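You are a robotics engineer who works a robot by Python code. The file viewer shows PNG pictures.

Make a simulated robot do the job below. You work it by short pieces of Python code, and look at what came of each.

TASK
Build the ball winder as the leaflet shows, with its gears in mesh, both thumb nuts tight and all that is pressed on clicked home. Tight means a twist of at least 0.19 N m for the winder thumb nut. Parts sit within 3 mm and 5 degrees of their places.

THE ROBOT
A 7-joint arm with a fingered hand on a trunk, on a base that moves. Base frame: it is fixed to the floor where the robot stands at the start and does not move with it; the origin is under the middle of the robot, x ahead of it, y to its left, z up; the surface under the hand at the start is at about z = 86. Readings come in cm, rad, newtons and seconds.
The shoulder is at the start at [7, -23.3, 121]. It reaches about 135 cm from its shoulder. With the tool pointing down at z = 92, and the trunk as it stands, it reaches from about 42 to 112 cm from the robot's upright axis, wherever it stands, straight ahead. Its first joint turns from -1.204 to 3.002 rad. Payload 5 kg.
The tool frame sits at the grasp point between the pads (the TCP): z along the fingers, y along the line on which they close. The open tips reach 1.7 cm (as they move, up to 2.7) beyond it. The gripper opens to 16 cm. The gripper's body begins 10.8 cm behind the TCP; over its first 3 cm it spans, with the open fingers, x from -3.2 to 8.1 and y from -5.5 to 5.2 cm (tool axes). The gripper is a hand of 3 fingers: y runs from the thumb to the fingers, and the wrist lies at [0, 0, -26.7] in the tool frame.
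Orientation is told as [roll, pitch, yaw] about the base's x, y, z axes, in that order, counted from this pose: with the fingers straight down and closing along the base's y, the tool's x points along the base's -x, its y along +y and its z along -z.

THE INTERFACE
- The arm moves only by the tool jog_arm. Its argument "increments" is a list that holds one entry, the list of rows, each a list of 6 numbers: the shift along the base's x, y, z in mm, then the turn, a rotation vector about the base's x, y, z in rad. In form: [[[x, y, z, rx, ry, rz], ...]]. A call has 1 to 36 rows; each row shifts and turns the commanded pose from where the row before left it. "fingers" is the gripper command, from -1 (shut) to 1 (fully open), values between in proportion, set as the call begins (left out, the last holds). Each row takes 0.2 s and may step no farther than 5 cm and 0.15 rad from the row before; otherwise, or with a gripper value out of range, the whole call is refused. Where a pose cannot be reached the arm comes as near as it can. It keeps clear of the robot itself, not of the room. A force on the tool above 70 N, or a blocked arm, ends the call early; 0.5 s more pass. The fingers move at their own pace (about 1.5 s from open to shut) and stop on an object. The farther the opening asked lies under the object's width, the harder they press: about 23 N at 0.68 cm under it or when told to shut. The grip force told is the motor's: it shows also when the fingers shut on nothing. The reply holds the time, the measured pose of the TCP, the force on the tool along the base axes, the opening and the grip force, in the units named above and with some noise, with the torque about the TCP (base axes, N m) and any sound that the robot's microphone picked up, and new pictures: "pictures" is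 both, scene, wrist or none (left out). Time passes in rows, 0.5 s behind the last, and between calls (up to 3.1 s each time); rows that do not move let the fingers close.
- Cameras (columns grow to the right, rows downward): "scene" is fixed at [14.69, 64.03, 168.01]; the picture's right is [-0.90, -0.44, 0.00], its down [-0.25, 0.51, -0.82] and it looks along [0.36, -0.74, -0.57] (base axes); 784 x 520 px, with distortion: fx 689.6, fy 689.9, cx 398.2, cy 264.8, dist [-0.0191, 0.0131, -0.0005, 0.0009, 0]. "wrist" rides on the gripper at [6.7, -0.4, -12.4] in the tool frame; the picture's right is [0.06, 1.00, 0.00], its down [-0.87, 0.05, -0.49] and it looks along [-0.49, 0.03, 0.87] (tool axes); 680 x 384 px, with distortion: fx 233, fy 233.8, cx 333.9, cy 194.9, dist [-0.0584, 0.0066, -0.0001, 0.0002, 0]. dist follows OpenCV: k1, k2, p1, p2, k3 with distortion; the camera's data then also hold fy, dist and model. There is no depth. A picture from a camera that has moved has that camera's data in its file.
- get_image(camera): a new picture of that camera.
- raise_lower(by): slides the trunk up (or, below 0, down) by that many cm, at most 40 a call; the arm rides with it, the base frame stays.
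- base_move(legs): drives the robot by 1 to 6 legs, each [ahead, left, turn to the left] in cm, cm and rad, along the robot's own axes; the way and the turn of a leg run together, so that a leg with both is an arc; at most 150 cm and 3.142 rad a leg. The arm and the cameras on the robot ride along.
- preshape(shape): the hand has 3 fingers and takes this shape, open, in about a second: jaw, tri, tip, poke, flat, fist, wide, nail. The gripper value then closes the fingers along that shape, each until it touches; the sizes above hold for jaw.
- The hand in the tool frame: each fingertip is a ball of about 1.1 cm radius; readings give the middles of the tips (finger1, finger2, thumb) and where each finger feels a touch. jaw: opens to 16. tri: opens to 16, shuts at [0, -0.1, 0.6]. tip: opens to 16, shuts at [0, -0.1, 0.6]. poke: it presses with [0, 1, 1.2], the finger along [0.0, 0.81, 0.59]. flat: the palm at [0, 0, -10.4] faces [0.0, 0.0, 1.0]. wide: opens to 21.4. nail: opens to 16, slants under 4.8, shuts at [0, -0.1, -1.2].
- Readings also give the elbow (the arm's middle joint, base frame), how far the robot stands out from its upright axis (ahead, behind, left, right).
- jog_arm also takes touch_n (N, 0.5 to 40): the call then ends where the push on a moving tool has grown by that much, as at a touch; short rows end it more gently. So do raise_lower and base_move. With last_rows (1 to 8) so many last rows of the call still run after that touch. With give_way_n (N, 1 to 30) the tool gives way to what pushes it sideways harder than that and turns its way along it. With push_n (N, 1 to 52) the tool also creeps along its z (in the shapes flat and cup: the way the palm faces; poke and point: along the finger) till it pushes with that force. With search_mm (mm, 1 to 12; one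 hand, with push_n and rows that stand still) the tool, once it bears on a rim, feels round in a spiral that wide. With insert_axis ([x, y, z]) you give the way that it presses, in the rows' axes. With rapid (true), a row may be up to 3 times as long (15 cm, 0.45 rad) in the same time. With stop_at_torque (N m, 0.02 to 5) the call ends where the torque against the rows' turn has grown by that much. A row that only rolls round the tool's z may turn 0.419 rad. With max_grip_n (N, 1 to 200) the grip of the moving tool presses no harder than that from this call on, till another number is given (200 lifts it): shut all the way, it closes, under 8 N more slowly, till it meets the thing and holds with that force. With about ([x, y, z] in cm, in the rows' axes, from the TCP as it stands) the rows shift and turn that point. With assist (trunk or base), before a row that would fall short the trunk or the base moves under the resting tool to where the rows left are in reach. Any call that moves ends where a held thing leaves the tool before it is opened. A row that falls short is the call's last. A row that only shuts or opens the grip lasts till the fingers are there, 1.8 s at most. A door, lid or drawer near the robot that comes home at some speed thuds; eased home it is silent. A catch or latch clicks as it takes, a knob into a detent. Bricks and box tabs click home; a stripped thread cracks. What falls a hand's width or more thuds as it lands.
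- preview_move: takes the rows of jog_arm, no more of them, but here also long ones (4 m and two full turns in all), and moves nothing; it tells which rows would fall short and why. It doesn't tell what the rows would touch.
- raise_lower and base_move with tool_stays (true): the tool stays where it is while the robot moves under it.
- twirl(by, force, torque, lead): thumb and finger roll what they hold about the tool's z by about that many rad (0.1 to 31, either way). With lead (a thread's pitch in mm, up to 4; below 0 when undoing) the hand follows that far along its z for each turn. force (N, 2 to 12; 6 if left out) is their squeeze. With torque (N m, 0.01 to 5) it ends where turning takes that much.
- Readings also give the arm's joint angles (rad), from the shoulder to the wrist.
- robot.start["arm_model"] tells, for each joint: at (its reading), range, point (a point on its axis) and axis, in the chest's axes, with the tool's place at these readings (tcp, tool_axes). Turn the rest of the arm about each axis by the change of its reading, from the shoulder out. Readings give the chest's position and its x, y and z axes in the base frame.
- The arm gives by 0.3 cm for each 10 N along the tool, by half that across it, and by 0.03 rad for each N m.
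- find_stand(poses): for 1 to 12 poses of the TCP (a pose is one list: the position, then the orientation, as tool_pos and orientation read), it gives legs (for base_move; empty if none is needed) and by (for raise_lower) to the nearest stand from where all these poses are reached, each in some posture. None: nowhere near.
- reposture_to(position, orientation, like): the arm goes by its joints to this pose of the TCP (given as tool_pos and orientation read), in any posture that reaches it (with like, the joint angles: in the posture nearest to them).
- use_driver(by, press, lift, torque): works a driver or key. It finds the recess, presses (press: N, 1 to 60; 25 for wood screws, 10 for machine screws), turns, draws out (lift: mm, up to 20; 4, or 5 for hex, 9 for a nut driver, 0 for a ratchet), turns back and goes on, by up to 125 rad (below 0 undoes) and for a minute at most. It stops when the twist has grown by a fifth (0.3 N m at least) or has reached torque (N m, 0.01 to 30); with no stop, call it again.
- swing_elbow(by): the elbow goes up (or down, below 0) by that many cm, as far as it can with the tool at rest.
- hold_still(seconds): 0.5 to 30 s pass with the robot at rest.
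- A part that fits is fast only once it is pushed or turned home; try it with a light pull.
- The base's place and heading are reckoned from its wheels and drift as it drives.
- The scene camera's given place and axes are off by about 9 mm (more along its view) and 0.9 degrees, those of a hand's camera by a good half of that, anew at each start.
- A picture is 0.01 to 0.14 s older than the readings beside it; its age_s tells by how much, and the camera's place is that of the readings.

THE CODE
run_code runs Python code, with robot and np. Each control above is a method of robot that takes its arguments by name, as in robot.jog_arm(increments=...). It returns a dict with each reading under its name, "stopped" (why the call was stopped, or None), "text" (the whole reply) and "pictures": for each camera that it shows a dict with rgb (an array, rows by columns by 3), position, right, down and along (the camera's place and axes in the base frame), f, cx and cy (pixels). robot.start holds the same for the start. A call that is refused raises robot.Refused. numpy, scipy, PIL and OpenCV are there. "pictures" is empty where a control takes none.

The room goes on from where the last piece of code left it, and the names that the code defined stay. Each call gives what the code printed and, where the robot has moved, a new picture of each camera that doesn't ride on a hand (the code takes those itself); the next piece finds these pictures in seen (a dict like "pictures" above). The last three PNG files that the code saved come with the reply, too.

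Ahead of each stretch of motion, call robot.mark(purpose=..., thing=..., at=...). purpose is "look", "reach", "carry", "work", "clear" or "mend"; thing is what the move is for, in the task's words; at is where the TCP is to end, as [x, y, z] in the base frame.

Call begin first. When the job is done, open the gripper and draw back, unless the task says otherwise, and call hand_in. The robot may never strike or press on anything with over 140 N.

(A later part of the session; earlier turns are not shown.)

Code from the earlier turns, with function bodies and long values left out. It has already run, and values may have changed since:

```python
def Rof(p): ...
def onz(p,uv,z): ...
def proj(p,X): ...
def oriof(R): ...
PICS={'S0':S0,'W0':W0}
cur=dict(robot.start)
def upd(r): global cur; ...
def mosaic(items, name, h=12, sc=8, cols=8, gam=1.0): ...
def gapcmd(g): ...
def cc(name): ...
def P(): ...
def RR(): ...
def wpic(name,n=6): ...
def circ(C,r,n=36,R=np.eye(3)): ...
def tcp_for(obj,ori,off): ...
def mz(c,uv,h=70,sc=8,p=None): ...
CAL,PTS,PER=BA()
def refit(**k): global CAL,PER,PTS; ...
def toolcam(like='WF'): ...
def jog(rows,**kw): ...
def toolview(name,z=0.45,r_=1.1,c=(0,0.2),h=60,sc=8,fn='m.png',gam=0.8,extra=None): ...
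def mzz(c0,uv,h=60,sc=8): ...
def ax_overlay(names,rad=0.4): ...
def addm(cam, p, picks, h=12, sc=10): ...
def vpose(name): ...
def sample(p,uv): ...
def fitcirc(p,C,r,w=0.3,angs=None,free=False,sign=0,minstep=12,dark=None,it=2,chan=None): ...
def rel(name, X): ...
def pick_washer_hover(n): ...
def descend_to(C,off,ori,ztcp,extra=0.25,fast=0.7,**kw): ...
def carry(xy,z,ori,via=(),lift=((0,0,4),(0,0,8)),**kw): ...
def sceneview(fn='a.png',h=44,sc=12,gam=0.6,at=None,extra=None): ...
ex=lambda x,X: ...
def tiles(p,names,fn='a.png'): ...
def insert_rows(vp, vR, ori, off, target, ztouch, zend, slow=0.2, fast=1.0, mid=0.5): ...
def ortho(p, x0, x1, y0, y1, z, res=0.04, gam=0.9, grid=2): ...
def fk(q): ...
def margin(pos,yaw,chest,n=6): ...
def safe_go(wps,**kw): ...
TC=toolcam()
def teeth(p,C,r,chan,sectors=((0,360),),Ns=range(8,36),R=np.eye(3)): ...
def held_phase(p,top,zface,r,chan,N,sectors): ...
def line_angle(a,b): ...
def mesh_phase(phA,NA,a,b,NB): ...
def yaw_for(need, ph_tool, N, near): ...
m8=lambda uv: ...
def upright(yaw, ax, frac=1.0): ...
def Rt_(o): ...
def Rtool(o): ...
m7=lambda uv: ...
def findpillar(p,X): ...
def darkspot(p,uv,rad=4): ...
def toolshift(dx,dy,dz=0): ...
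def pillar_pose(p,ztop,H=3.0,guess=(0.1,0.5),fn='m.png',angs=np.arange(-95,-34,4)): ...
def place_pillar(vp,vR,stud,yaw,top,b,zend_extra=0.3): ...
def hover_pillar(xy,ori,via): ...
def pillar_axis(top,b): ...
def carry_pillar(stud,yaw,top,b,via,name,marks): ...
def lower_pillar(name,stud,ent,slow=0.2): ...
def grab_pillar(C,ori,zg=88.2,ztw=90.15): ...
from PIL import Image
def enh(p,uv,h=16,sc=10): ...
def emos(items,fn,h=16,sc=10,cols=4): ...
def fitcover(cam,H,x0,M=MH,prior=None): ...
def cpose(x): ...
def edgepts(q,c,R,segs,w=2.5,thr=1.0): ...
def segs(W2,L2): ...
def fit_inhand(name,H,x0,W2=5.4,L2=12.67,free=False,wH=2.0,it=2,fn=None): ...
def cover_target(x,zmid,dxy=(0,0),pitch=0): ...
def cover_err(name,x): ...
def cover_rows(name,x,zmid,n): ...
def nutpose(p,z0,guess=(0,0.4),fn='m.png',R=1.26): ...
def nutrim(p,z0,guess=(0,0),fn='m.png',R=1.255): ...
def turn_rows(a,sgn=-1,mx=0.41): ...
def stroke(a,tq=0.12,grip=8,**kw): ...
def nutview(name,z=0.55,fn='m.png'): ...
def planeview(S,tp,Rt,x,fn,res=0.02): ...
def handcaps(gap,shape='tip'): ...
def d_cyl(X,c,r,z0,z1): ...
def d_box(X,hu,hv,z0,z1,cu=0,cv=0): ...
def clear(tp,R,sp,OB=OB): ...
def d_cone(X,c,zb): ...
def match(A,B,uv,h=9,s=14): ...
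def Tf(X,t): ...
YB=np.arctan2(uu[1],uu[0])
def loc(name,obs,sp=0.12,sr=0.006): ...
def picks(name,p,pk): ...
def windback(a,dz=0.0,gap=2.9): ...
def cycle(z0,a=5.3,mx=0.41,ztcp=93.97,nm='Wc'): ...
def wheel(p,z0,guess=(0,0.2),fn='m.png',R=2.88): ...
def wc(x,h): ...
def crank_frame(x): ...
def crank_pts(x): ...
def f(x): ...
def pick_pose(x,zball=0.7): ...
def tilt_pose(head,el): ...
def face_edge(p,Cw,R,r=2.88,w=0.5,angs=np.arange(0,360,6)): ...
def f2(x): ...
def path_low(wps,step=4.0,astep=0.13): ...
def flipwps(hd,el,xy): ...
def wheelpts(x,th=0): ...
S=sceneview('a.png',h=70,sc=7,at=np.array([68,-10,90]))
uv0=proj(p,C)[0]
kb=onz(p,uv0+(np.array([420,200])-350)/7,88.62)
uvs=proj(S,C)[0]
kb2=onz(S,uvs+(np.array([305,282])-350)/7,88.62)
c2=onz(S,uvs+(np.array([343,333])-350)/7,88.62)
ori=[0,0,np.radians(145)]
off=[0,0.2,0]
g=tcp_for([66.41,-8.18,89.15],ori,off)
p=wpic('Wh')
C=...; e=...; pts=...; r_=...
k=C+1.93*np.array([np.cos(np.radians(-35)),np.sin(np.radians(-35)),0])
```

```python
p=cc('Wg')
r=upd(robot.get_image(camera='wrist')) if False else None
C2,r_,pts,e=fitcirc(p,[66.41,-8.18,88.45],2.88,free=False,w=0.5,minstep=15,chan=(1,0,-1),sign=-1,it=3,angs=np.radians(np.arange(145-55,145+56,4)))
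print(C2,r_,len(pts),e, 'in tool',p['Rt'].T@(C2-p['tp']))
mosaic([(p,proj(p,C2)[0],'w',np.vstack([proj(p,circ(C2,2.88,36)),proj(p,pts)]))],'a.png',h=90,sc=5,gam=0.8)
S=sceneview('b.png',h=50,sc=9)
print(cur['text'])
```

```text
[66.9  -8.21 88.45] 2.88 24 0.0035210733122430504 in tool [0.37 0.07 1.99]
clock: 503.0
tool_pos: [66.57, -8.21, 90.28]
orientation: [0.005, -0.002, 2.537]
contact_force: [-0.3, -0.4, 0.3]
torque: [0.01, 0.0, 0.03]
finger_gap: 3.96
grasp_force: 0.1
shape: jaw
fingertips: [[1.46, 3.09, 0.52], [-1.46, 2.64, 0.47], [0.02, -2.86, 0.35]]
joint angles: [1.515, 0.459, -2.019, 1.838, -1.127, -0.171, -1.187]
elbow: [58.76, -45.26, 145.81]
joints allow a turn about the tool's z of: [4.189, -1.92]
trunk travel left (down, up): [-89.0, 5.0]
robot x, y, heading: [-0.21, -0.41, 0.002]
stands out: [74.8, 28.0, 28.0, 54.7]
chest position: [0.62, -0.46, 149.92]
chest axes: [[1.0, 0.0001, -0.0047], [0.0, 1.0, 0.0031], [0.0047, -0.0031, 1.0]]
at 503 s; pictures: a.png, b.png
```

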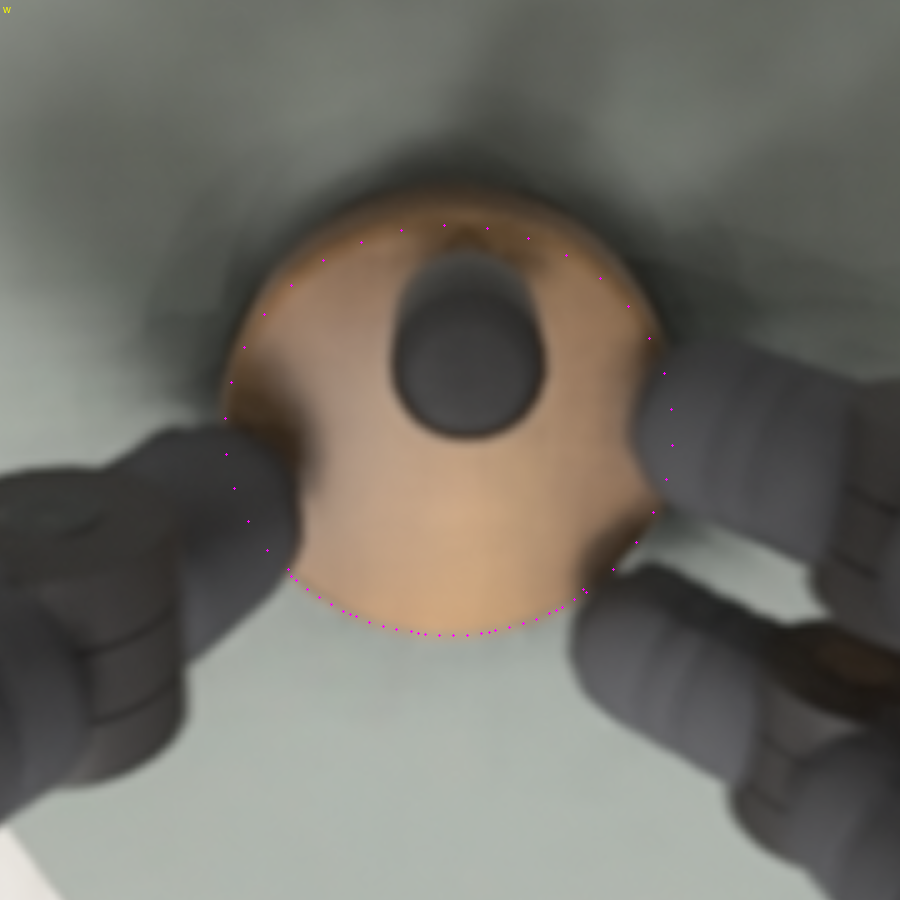

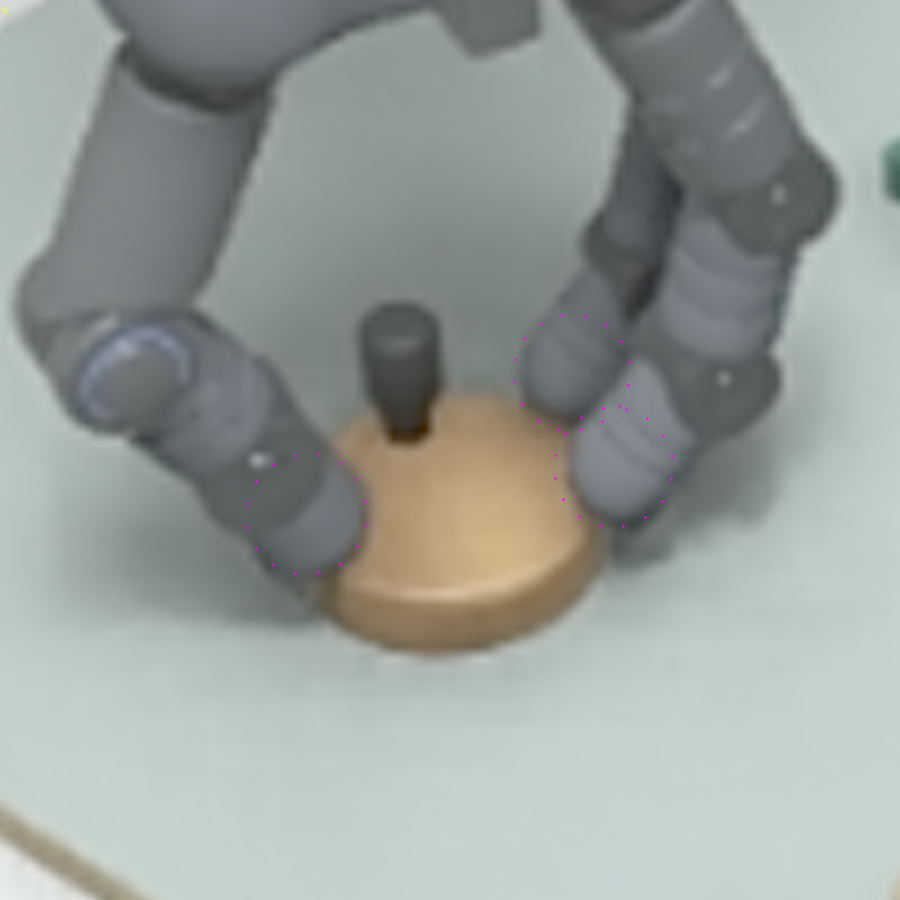

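```python
robot.mark(purpose='mend',thing='crank',at=[66.95,-8.1,89.15])
sh=RR()@np.array([0.36,-0.12,0])*10
dz=(89.17-P()[2])*10
rows=[[sh[0]/2,sh[1]/2,0,0,0,0]]*2+[[0,0,0,0,0,0]]+[[0,0,dz*0.4,0,0,0],[0,0,dz*0.35,0,0,0],[0,0,dz*0.25,0,0,0]]
r=jog(rows,fingers=gapcmd(6.5),max_grip_n=200)
r=jog([[0,0,0,0,0,0]]*6,fingers=-1,max_grip_n=9)
p=wpic('Wg')
mosaic([(p,proj(p,C2)[0],'w',np.vstack([proj(p,circ(C2,2.88,36))]))],'a.png',h=90,sc=5,gam=0.8)
```

```text
t 504.9 TP [66.95 -8.04 89.13] [0.005, -0.003, 2.537] read [66.9, -8.25, 89.1] F [-0.1, 0.2, 0.4] T [-0.01, -0.06, 0.01] gap 6.52 grip 0.0 stop None
    fingertips: [[1.5, 4.42, 0.67], [-1.49, 4.32, 0.52], [-0.03, -4.52, 0.55]]
t 506.7 TP [66.98 -8.05 89.18] [0.005, -0.002, 2.537] read [66.94, -8.25, 89.15] F [-0.4, -0.7, -0.1] T [0.01, 0.0, -0.02] gap 4.86 grip 8.9 stop None
    mean force: [0.15, -0.04, 0.28]
    fingertips: [[1.48, 3.58, 0.59], [-1.49, 3.36, 0.54], [0.02, -3.71, 0.55]]
    touch: [[1.19, 2.82, 0.66], [-1.05, 2.61, 0.59], [0.08, -2.65, 0.6]]
at 507 s; pictures: scene, a.png
```

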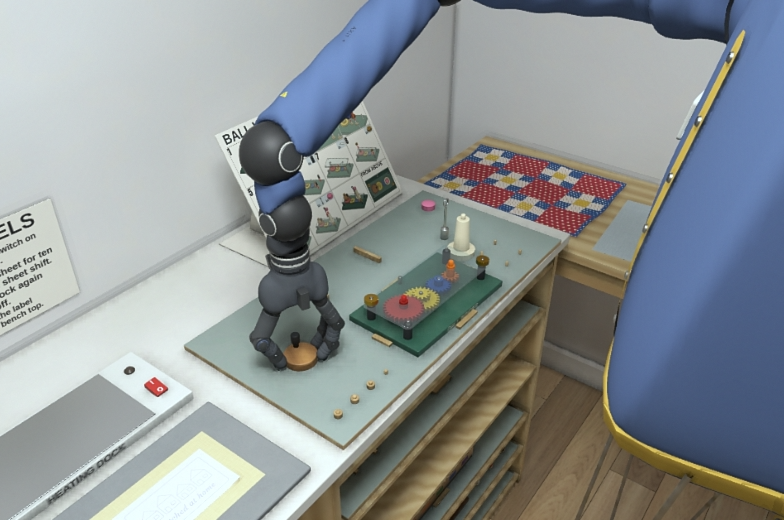

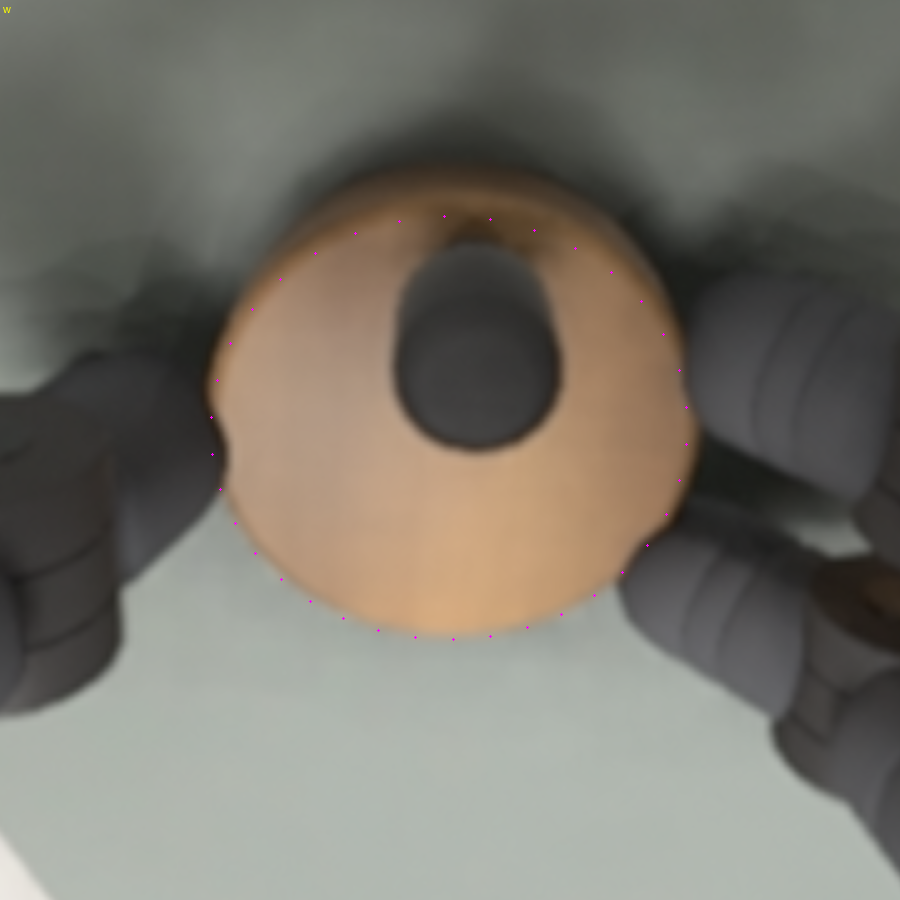

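```python
Cw=wheel(p,0.6,guess=(0.1,0.15),fn=None)
ori=[0,0,YB+np.pi/2]; print(np.degrees(ori[2]))
g=tcp_for(PTS['rtop'],ori,[0.1,0.12,0]); 
robot.mark(purpose='carry',thing='crank',at=[float(g[0]),float(g[1]),94.2])
r=safe_go([(P()+[0,0,2.0],None),(np.array([64.0,-12.5,95.5]),[0,0,np.radians(125)]),(np.array([58.5,-21,96.8]),[0,0,np.radians(90)]),(np.array([g[0],g[1],96.2]),ori)],step=3.0)
p=wpic('Wc'); Cw=wheel(p,0.6,guess=(0.1,0.15),fn='m.png')
tiles(p,list(PTS.keys()))
Image.fromarray(np.clip(p['rgb'],0,255).astype(np.uint8)).resize((1360,768),Image.LANCZOS).save('b.png')
```

```text
rim [0.24 0.19 0.6 ] 2.913 53 0.008 z by size 0.46 [0.32 0.19 0.46]
76.91281048491595
t 509.7 TP [ 55.84 -25.12  96.08] [0.0, 0.006, 1.342] read [55.72, -25.21, 95.93] F [-0.1, 0.3, 0.1] T [-0.04, -0.02, -0.01] gap 4.89 grip 9.2 stop None
    fingertips: [[1.48, 3.58, 0.59], [-1.49, 3.36, 0.54], [0.02, -3.71, 0.55]]
    touch: [[1.22, 2.95, 0.56], [-1.08, 2.53, 0.58], [0.03, -2.81, 0.66]]
rim [0.19 0.2  0.6 ] 2.867 53 0.006 z by size 0.66 [0.16 0.2  0.66]
['ax1', 'ax2', 'gst', 'sBL', 'sFL', 'bBL', 'bFL', 'knob', 'w1', 'w2', 'w3', 'tBL', 'tFL', 'peg', 'rtop']
at 510 s; pictures: scene, m.png, a.png, b.png
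```

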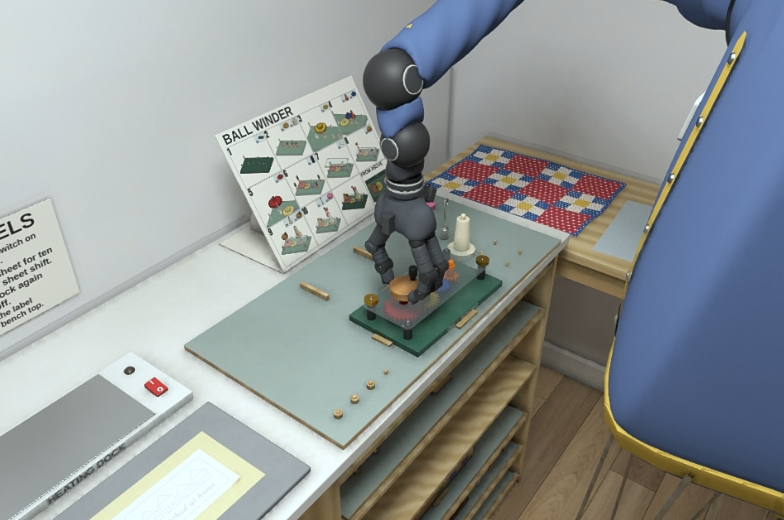

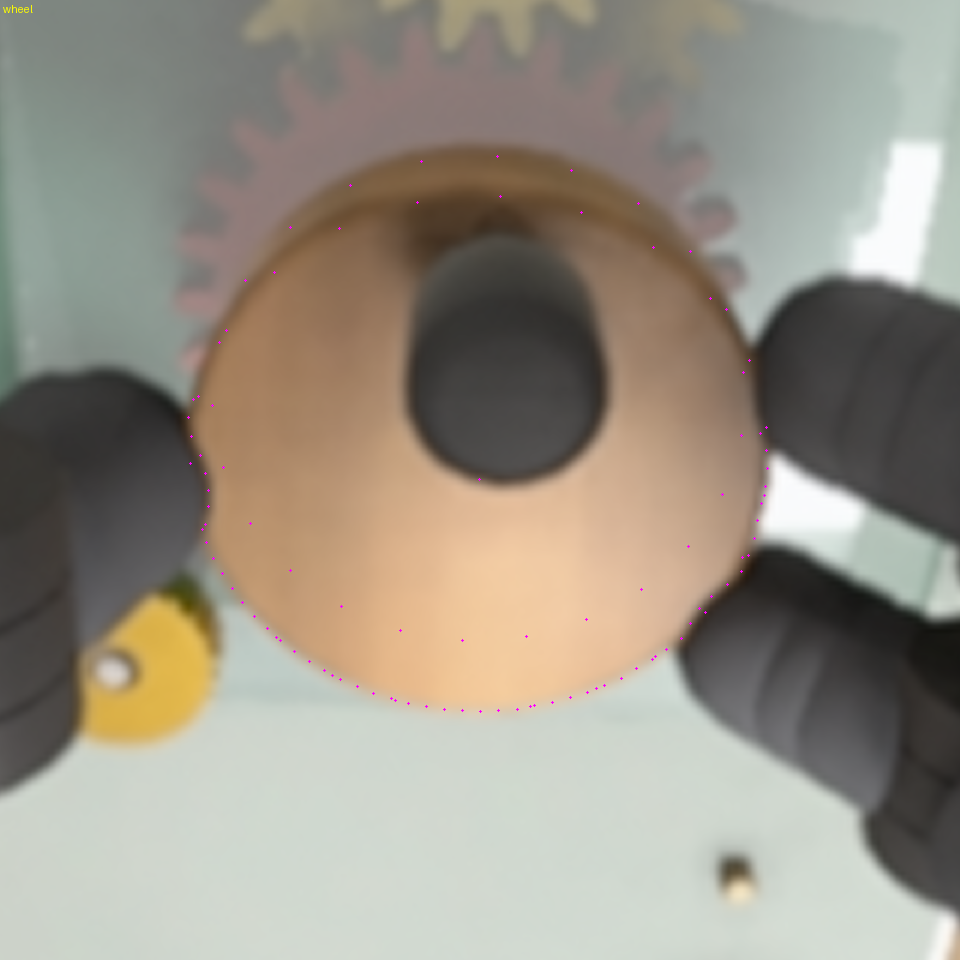

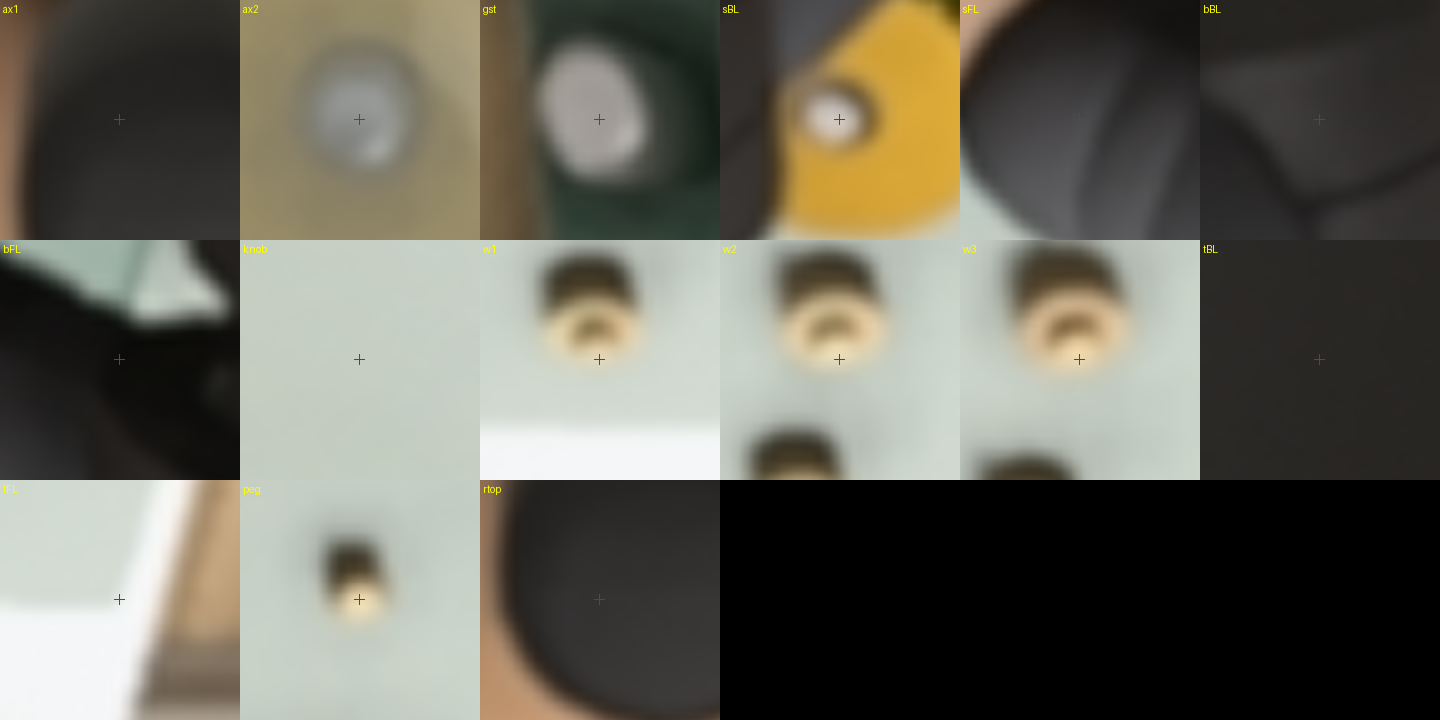

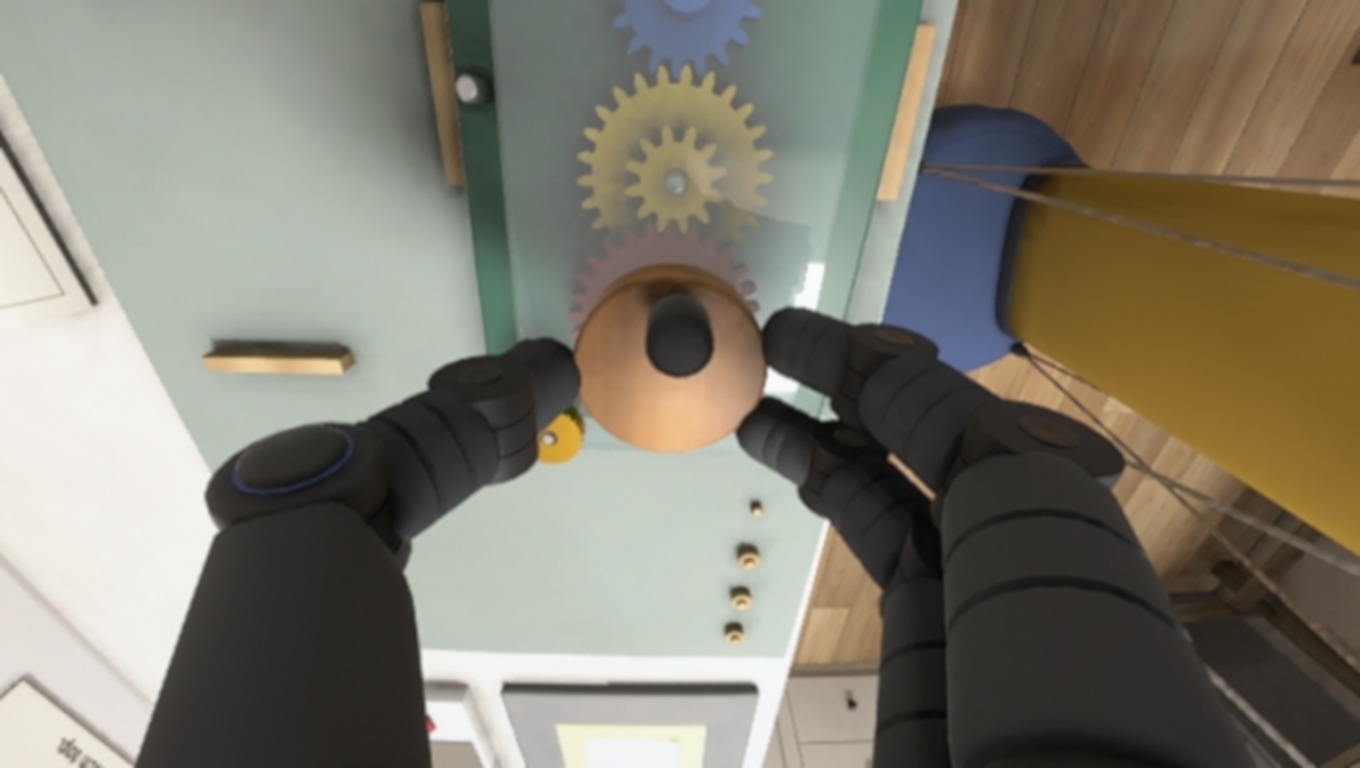

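```python
vp,vR=picks('Wc',p,{'ax2':(0,-8),'gst':(-7,-9),'sBL':(-6,-1),'w1':(-3,-4),'w2':(-3,-4),'w3':(-2,-5),'peg':(1,2),'tFL':(-4,7)})
print(vp,oriof(vR),P(),PTS['rtop'],PTS['ax1'])
q=dict(TC); q['rgb']=p['rgb']
Cb,rb,ptsb,eb=fitcirc(q,[0.3,0.2,1.93],2.88,free=False,w=0.3,minstep=10,chan=(1,0,-1),sign=-1,it=3,angs=np.radians(np.arange(-48,50,3)))
print('bottom edge',Cb,len(ptsb),eb)
print('spindle in tool',vR.T@(PTS['rtop']-vp))
```

```text
Wc res {'ax2': [-0.1, 0.2], 'gst': [0.1, -0.1], 'sBL': [0.1, -0.1], 'w1': [0.0, 0.2], 'w2': [0.0, 0.2], 'w3': [-0.0, 0.4], 'peg': [-0.3, -0.3], 'tFL': [0.1, -0.9]}
pose [ 55.83 -25.08  96.03] [0.   0.   1.34]
[ 55.83 -25.08  96.03] [0.   0.   1.34] [ 55.84 -25.12  96.08] [ 55.77 -25.07  93.25] [ 55.77 -25.07  91.24]
bottom edge [0.29 0.19 1.93] 33 0.007376882936500628
spindle in tool [-0.01  0.06  2.78]
at 510 s; pictures: none, as the robot has not moved
```

```python
ent=np.array([0.22,0.195,1.95])
rows=insert_rows(vp,vR,ori,ent,PTS['rtop'],93.25+1.95,93.9,slow=0.2,fast=0.4,mid=0.25)
r=jog(rows,touch_n=4)
print([l for l in r['text'].split('\n') if 'sound' in l.lower()])
p=wpic('Wc2'); Cw=wheel(p,0.6,guess=(0.2,0.2),fn='m.png')
S=sceneview('b.png',h=40,sc=12)
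```

```text
shift [ 0.18  0.18 -0.83]
t 512.5 TP [ 56.17 -24.86  94.19] [-0.0, -0.006, 1.342] read [55.99, -24.98, 94.2] F [-0.1, 0.0, 1.9] T [-0.02, -0.04, -0.01] gap 4.89 grip 9.0 stop stopped in row 10: the force on the tool changed by as much as was asked; the commanded pose now lies on the row's line, as far along as the tool got
    fingertips: [[1.48, 3.58, 0.59], [-1.49, 3.36, 0.54], [0.02, -3.71, 0.55]]
    touch: [[1.16, 2.9, 0.57], [-1.07, 2.6, 0.62], [0.17, -2.7, 0.51]]
    stopped in row 10: the force on the tool changed by as much as was asked; the commanded pose now lies on the row's line, as far along as the tool got
[]
rim [0.23 0.21 0.6 ] 2.895 53 0.009 z by size 0.53 [0.26 0.2  0.54]
at 513 s; pictures: scene, m.png, b.png
```

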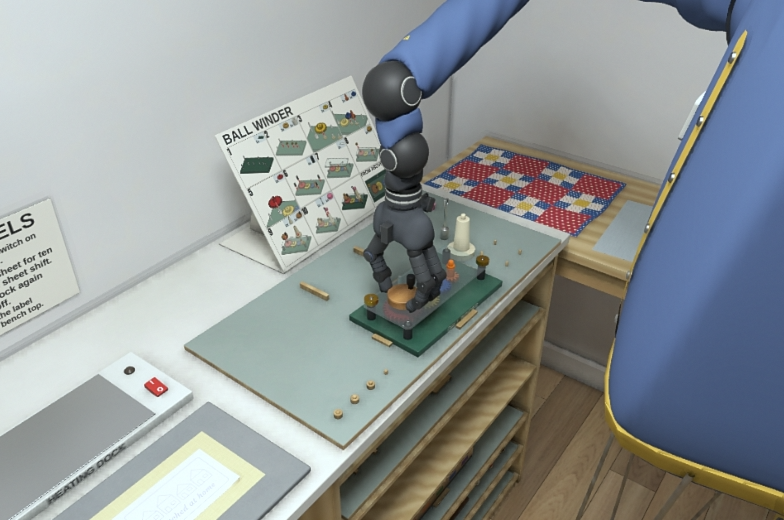

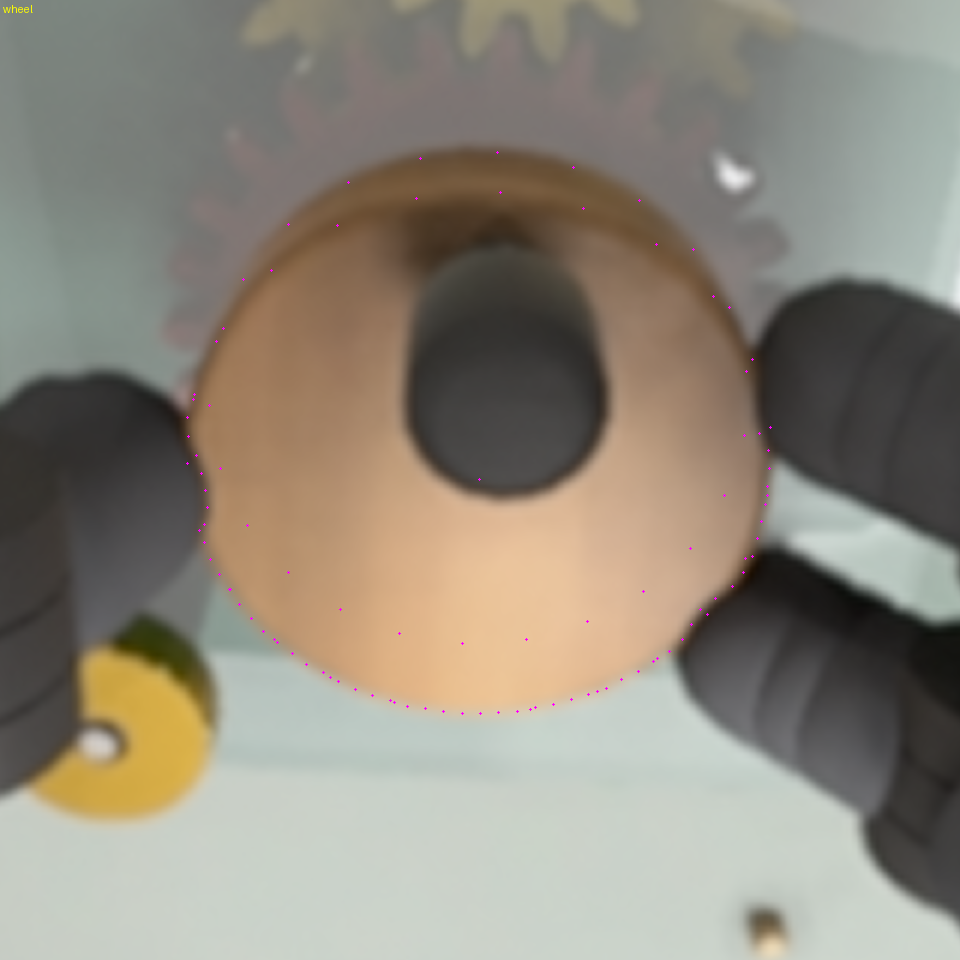

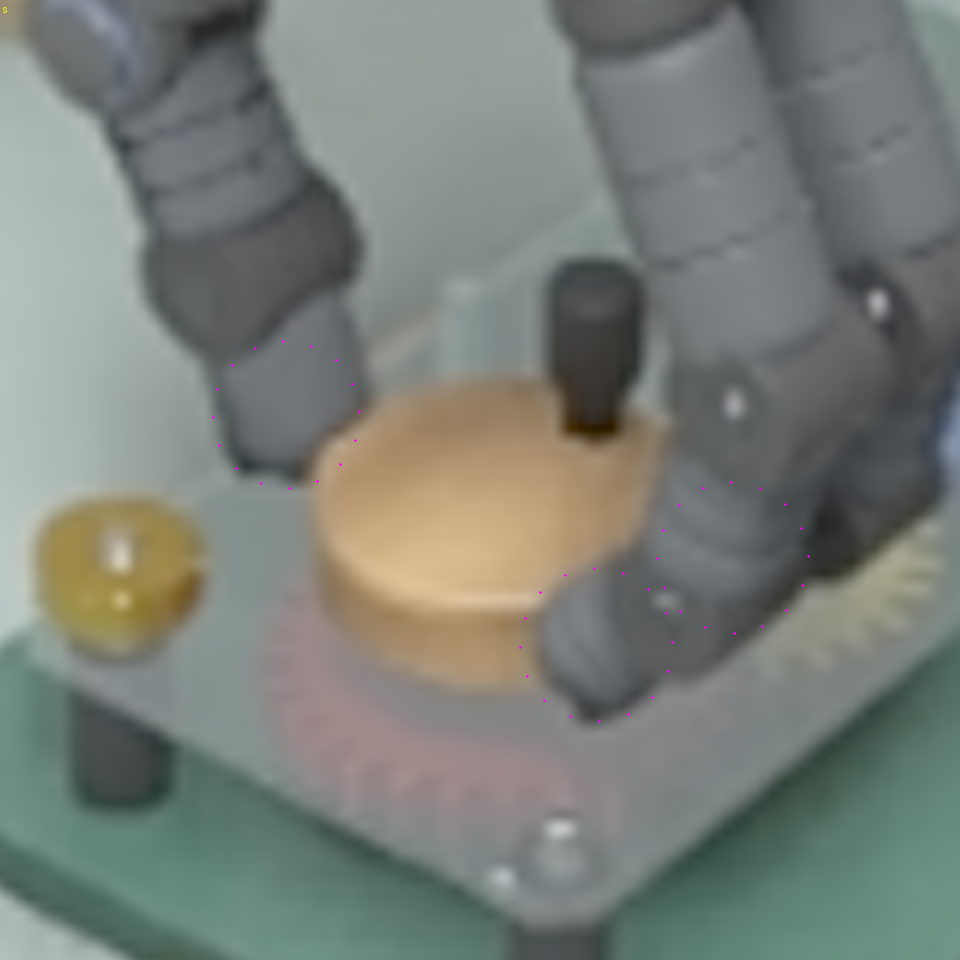

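```python
robot.mark(purpose='work',thing='crank',at=[56.1,-24.9,93.9])
r=jog([[0,0,-1.2,0,0,0]]*6+[[0,0,0,0,0,0]]*2,touch_n=12)
print(r['text'])
p=wpic('Wc3'); Cw=wheel(p,0.5,guess=(0.2,0.2),fn='m.png')
S=sceneview('b.png',h=40,sc=12)
```

```text
t 514.8 TP [ 56.29 -24.78  93.76] [-0.0, -0.004, 1.343] read [56.09, -24.81, 93.71] F [2.2, 0.9, 0.8] T [-0.06, 0.06, 0.03] gap 4.24 grip 8.9 stop stopped in row 8: the force on the tool changed by as much as was asked; the commanded pose now lies on the row's line, as far along as the tool got
    mean force: [-0.08, 1.5, 6.3]
    fingertips: [[1.47, 3.2, 0.61], [-1.5, 2.65, 0.45], [0.04, -3.26, 0.38]]
    touch: [[1.32, 2.63, 0.53], [-1.22, 2.03, 0.54], [0.2, -2.49, 0.39]]
    stopped in row 8: the force on the tool changed by as much as was asked; the commanded pose now lies on the row's line, as far along as the tool got
clock: 514.8
tool_pos: [56.09, -24.81, 93.71]
orientation: [0.0, -0.004, 1.342]
contact_force: [2.2, 0.9, 0.8]
mean force: [-0.08, 1.5, 6.3]
torque: [-0.06, 0.06, 0.03]
finger_gap: 4.24
grasp_force: 8.9
shape: jaw
fingertips: [[1.47, 3.2, 0.61], [-1.5, 2.65, 0.45], [0.04, -3.26, 0.38]]
touch: [[1.32, 2.63, 0.53], [-1.22, 2.03, 0.54], [0.2, -2.49, 0.39]]
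joint angles: [1.506, 0.846, -1.988, 2.149, -1.194, -0.29, -0.086]
elbow: [46.75, -63.15, 145.78]
joints allow a turn about the tool's z of: [3.142, -2.967]
trunk travel left (down, up): [-88.9, 5.1]
robot x, y, heading: [-0.21, -0.41, 0.002]
stands out: [65.8, 28.0, 28.0, 72.9]
chest position: [0.69, -0.54, 149.93]
chest axes: [[1.0, 0.0, -0.004], [0.0, 1.0, 0.0042], [0.004, -0.0042, 1.0]]
stopped in row 8: the force on the tool changed by as much as was asked; the commanded pose now lies on the row's line, as far along as the tool got
rim [-0.04  0.28  0.5 ] 3.155 52 0.01 z by size -0.56 [ 0.54  0.23 -0.56]
at 517 s; pictures: scene, m.png, b.png
```

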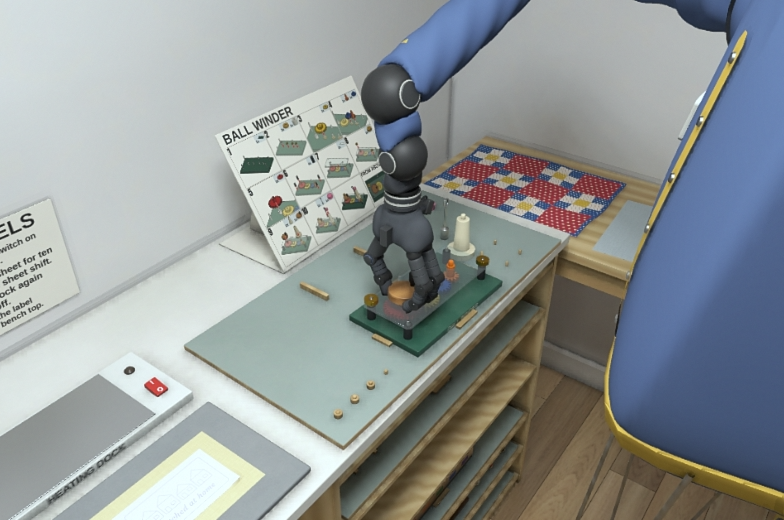

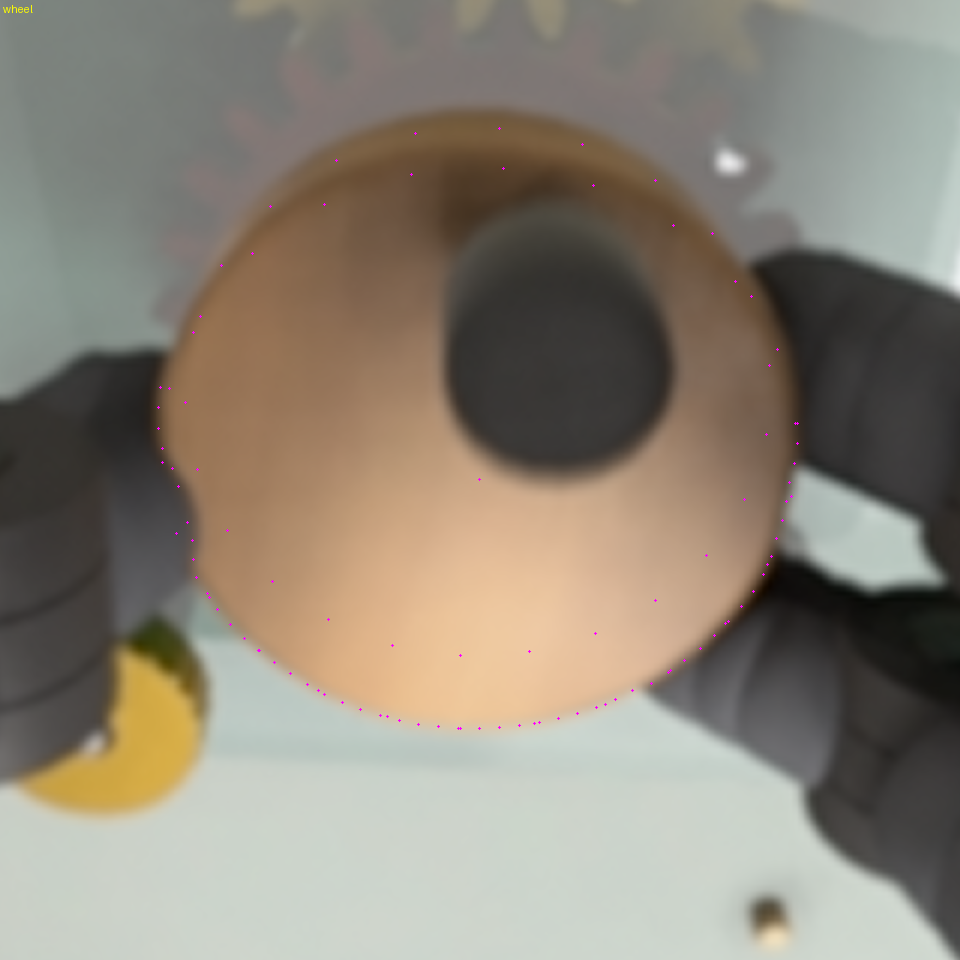

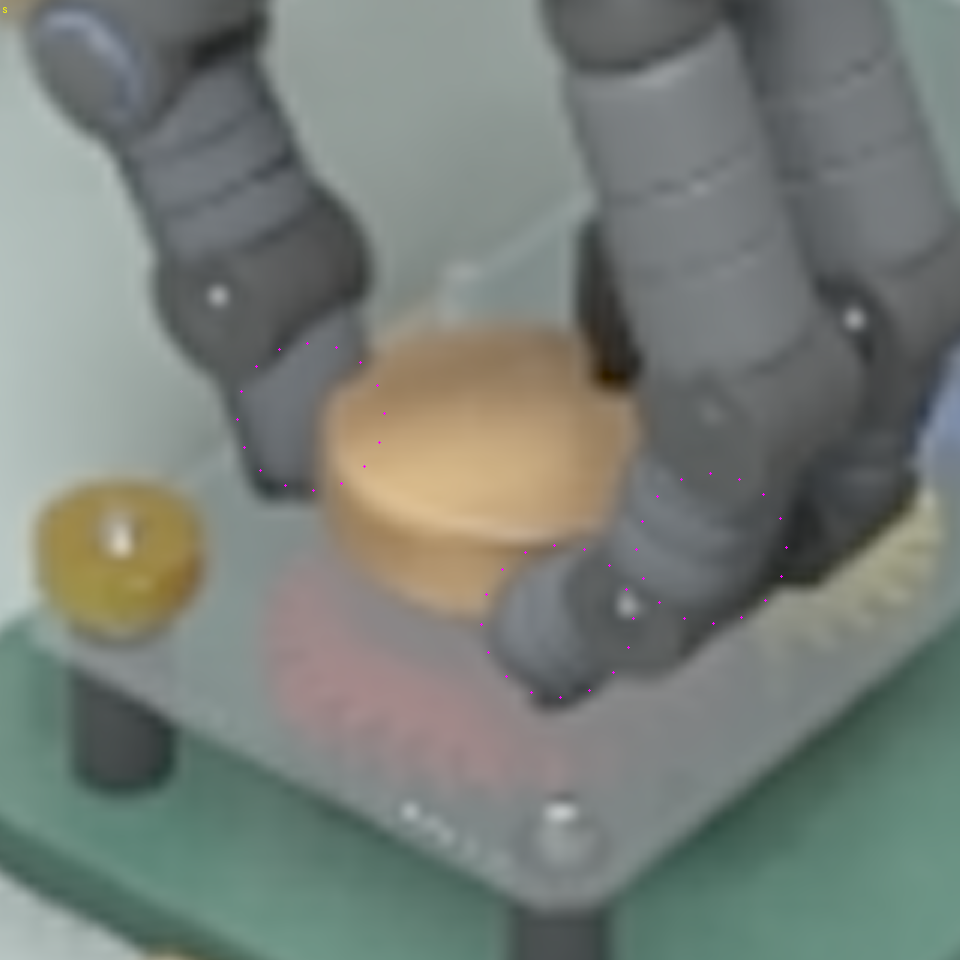

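```python
r0=robot.get_image(camera='wrist'); print(r0['text'][:900])
p=wpic('Wc4'); Cw=wheel(p,-0.6,guess=(0.5,0.2),fn='m.png')
S=sceneview('b.png',h=40,sc=12,extra=np.vstack([circ(np.array([55.77,-25.07,93.65]),2.88,24),circ(np.array([55.77,-25.07,92.3]),2.88,24)]))
```

```text
taken
rim [ 0.65  0.28 -0.6 ] 2.877 53 0.009 z by size -0.59 [ 0.64  0.28 -0.59]
at 521 s; pictures: m.png, b.png
```

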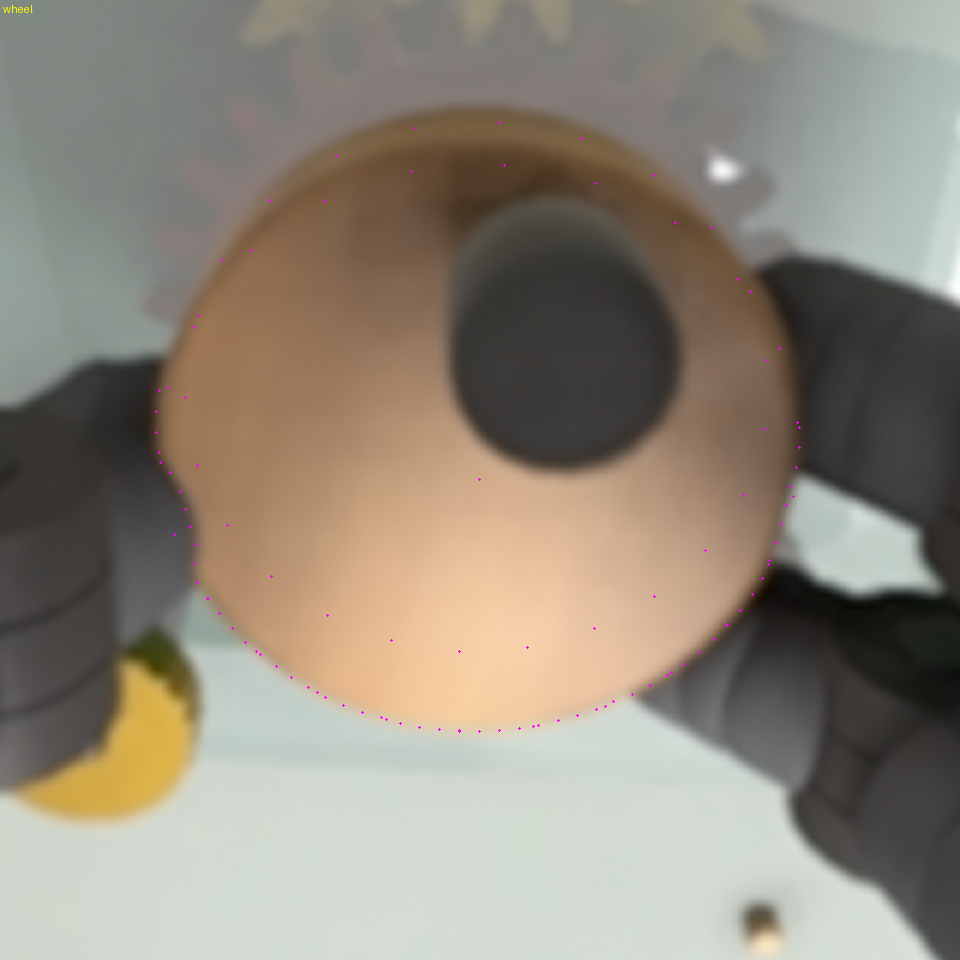

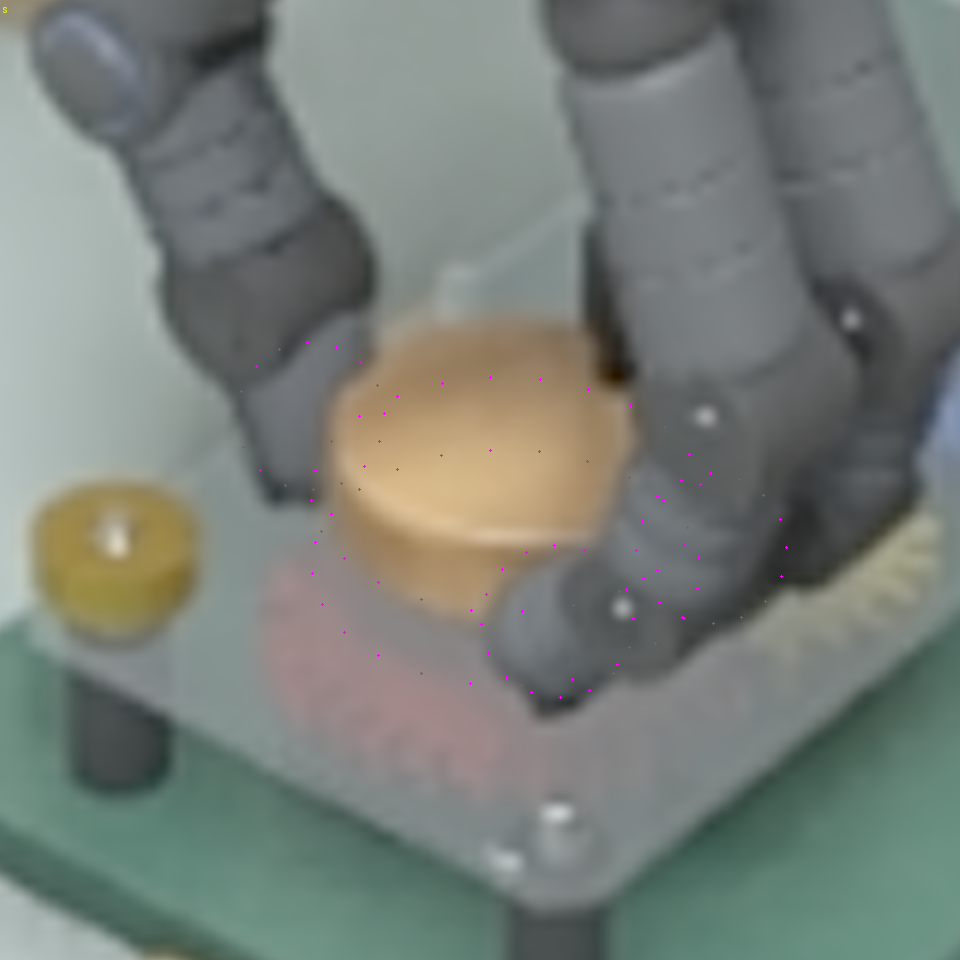

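```python
p=wpic('Wc5',4); Cw=wheel(p,-0.6,guess=(0.6,0.25),fn=None)
tiles(p,['ax2','ax3','gst','sBL','w1','w2','w3','peg','tFL'])
q=dict(TC); q['rgb']=p['rgb']
Cb,rb,ptsb,eb=fitcirc(q,[0.65,0.25,0.74],2.88,free=False,w=0.3,minstep=10,chan=(1,0,-1),sign=-1,it=3,angs=np.radians(np.arange(-48,50,3)))
print('bottom edge',Cb,len(ptsb),eb)
```

```text
rim [ 0.64  0.29 -0.6 ] 2.9 53 0.011 z by size -0.68 [ 0.68  0.28 -0.68]
['ax2', 'gst', 'sBL', 'w1', 'w2', 'w3', 'peg', 'tFL']
bottom edge [0.75 0.27 0.74] 33 0.004162173915756906
at 521 s; pictures: a.png
```

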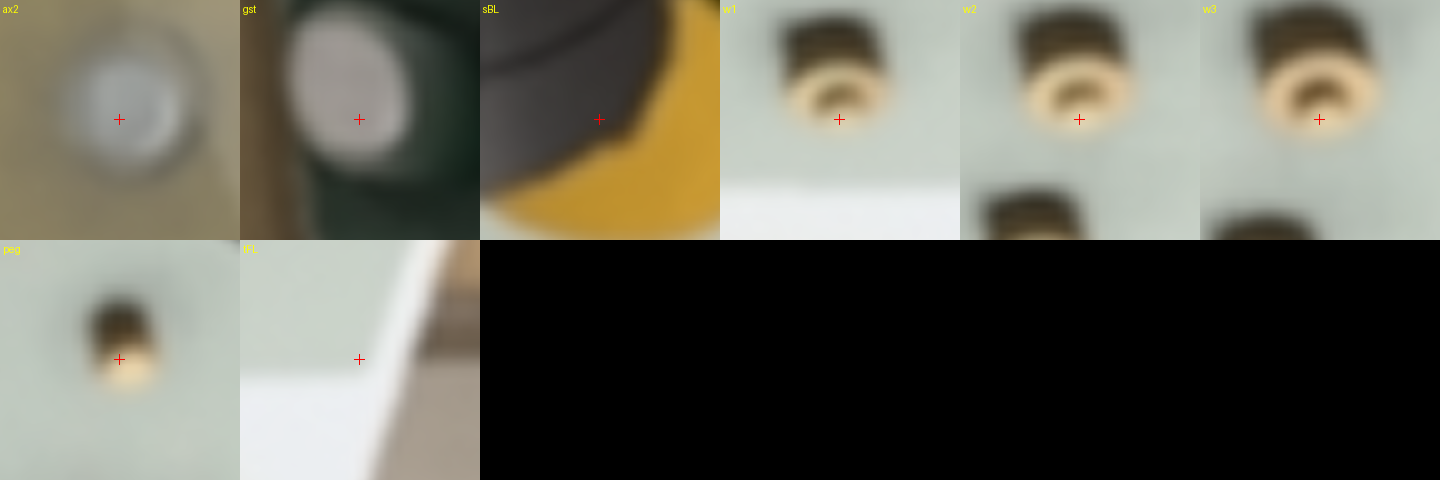

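```python
vp,vR=picks('Wc5',p,{'ax2':(8,-9),'gst':(-11,-33),'w1':(-1,0),'w2':(0,-3),'w3':(1,-3),'peg':(10,10),'tFL':(2,13)})
print(vp,oriof(vR),P())
print('spindle in tool',vR.T@(PTS['rtop']-vp))
# knob top circle and pose of the wheel in the level picture and now
for nm,z in (('Wc',0.6),('Wc2',0.55),('Wc5',-0.62)):
    q=dict(TC); q['rgb']=PICS[nm]['rgb']
    g0={'Wc':[2.25,0.35],'Wc2':[2.2,0.35],'Wc5':[2.9,0.9]}[nm]
    Ck,rk,pk,ek=fitcirc(q,[*g0,z-2.9],0.72,free=True,w=0.25,minstep=10,chan=(1,0,0),sign=1,it=4,angs=np.radians(np.arange(95,266,6)))
    print(nm,Ck,round(rk,3),len(pk),round(ek,3))
```

```text
Wc5 res {'ax2': [0.1, -0.6], 'gst': [0.0, 0.4], 'w1': [0.1, 0.1], 'w2': [0.1, 0.5], 'w3': [0.1, 0.6], 'peg': [-0.6, -0.7], 'tFL': [-0.2, -1.2]}
pose [ 56.15 -24.77  93.74] [-0.   -0.01  1.34]
[ 56.15 -24.77  93.74] [-0.   -0.01  1.34] [ 56.11 -24.86  93.92]
spindle in tool [0.38 0.3  0.49]
Wc [ 2.43  0.23 -2.3 ] 0.748 29 0.002
Wc2 [ 2.37  0.24 -2.35] 0.751 29 0.002
Wc5 [ 2.93  0.64 -3.52] 0.743 29 0.002
at 521 s; pictures: none, as the robot has not moved
```

```python
robot.mark(purpose='mend',thing='crank',at=[56.2,-24.55,93.8])
r=jog([toolshift(-0.135,0.01)]*2)
p=wpic('Wc6',2); Cw=wheel(p,-0.6,guess=(0.6,0.25),fn=None)
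tiles(p,['ax2','ax3','gst','sBL','w1','w2','w3','peg','tFL'])
```

```text
t 521.8 TP [ 56.22 -24.6   93.98] [0.001, -0.004, 1.342] read [56.04, -24.69, 93.73] F [1.6, 5.1, 10.6] T [0.06, 0.26, 0.1] gap 3.78 grip 8.8 stop None
    fingertips: [[1.48, 3.33, 0.55], [-1.56, 2.52, 0.58], [-0.01, -3.08, 0.48]]
rim [ 0.86  0.25 -0.6 ] 2.842 53 0.01 z by size -0.45 [ 0.78  0.26 -0.45]
['ax2', 'gst', 'sBL', 'w1', 'w2', 'w3', 'peg', 'tFL']
at 522 s; pictures: scene, a.png
```

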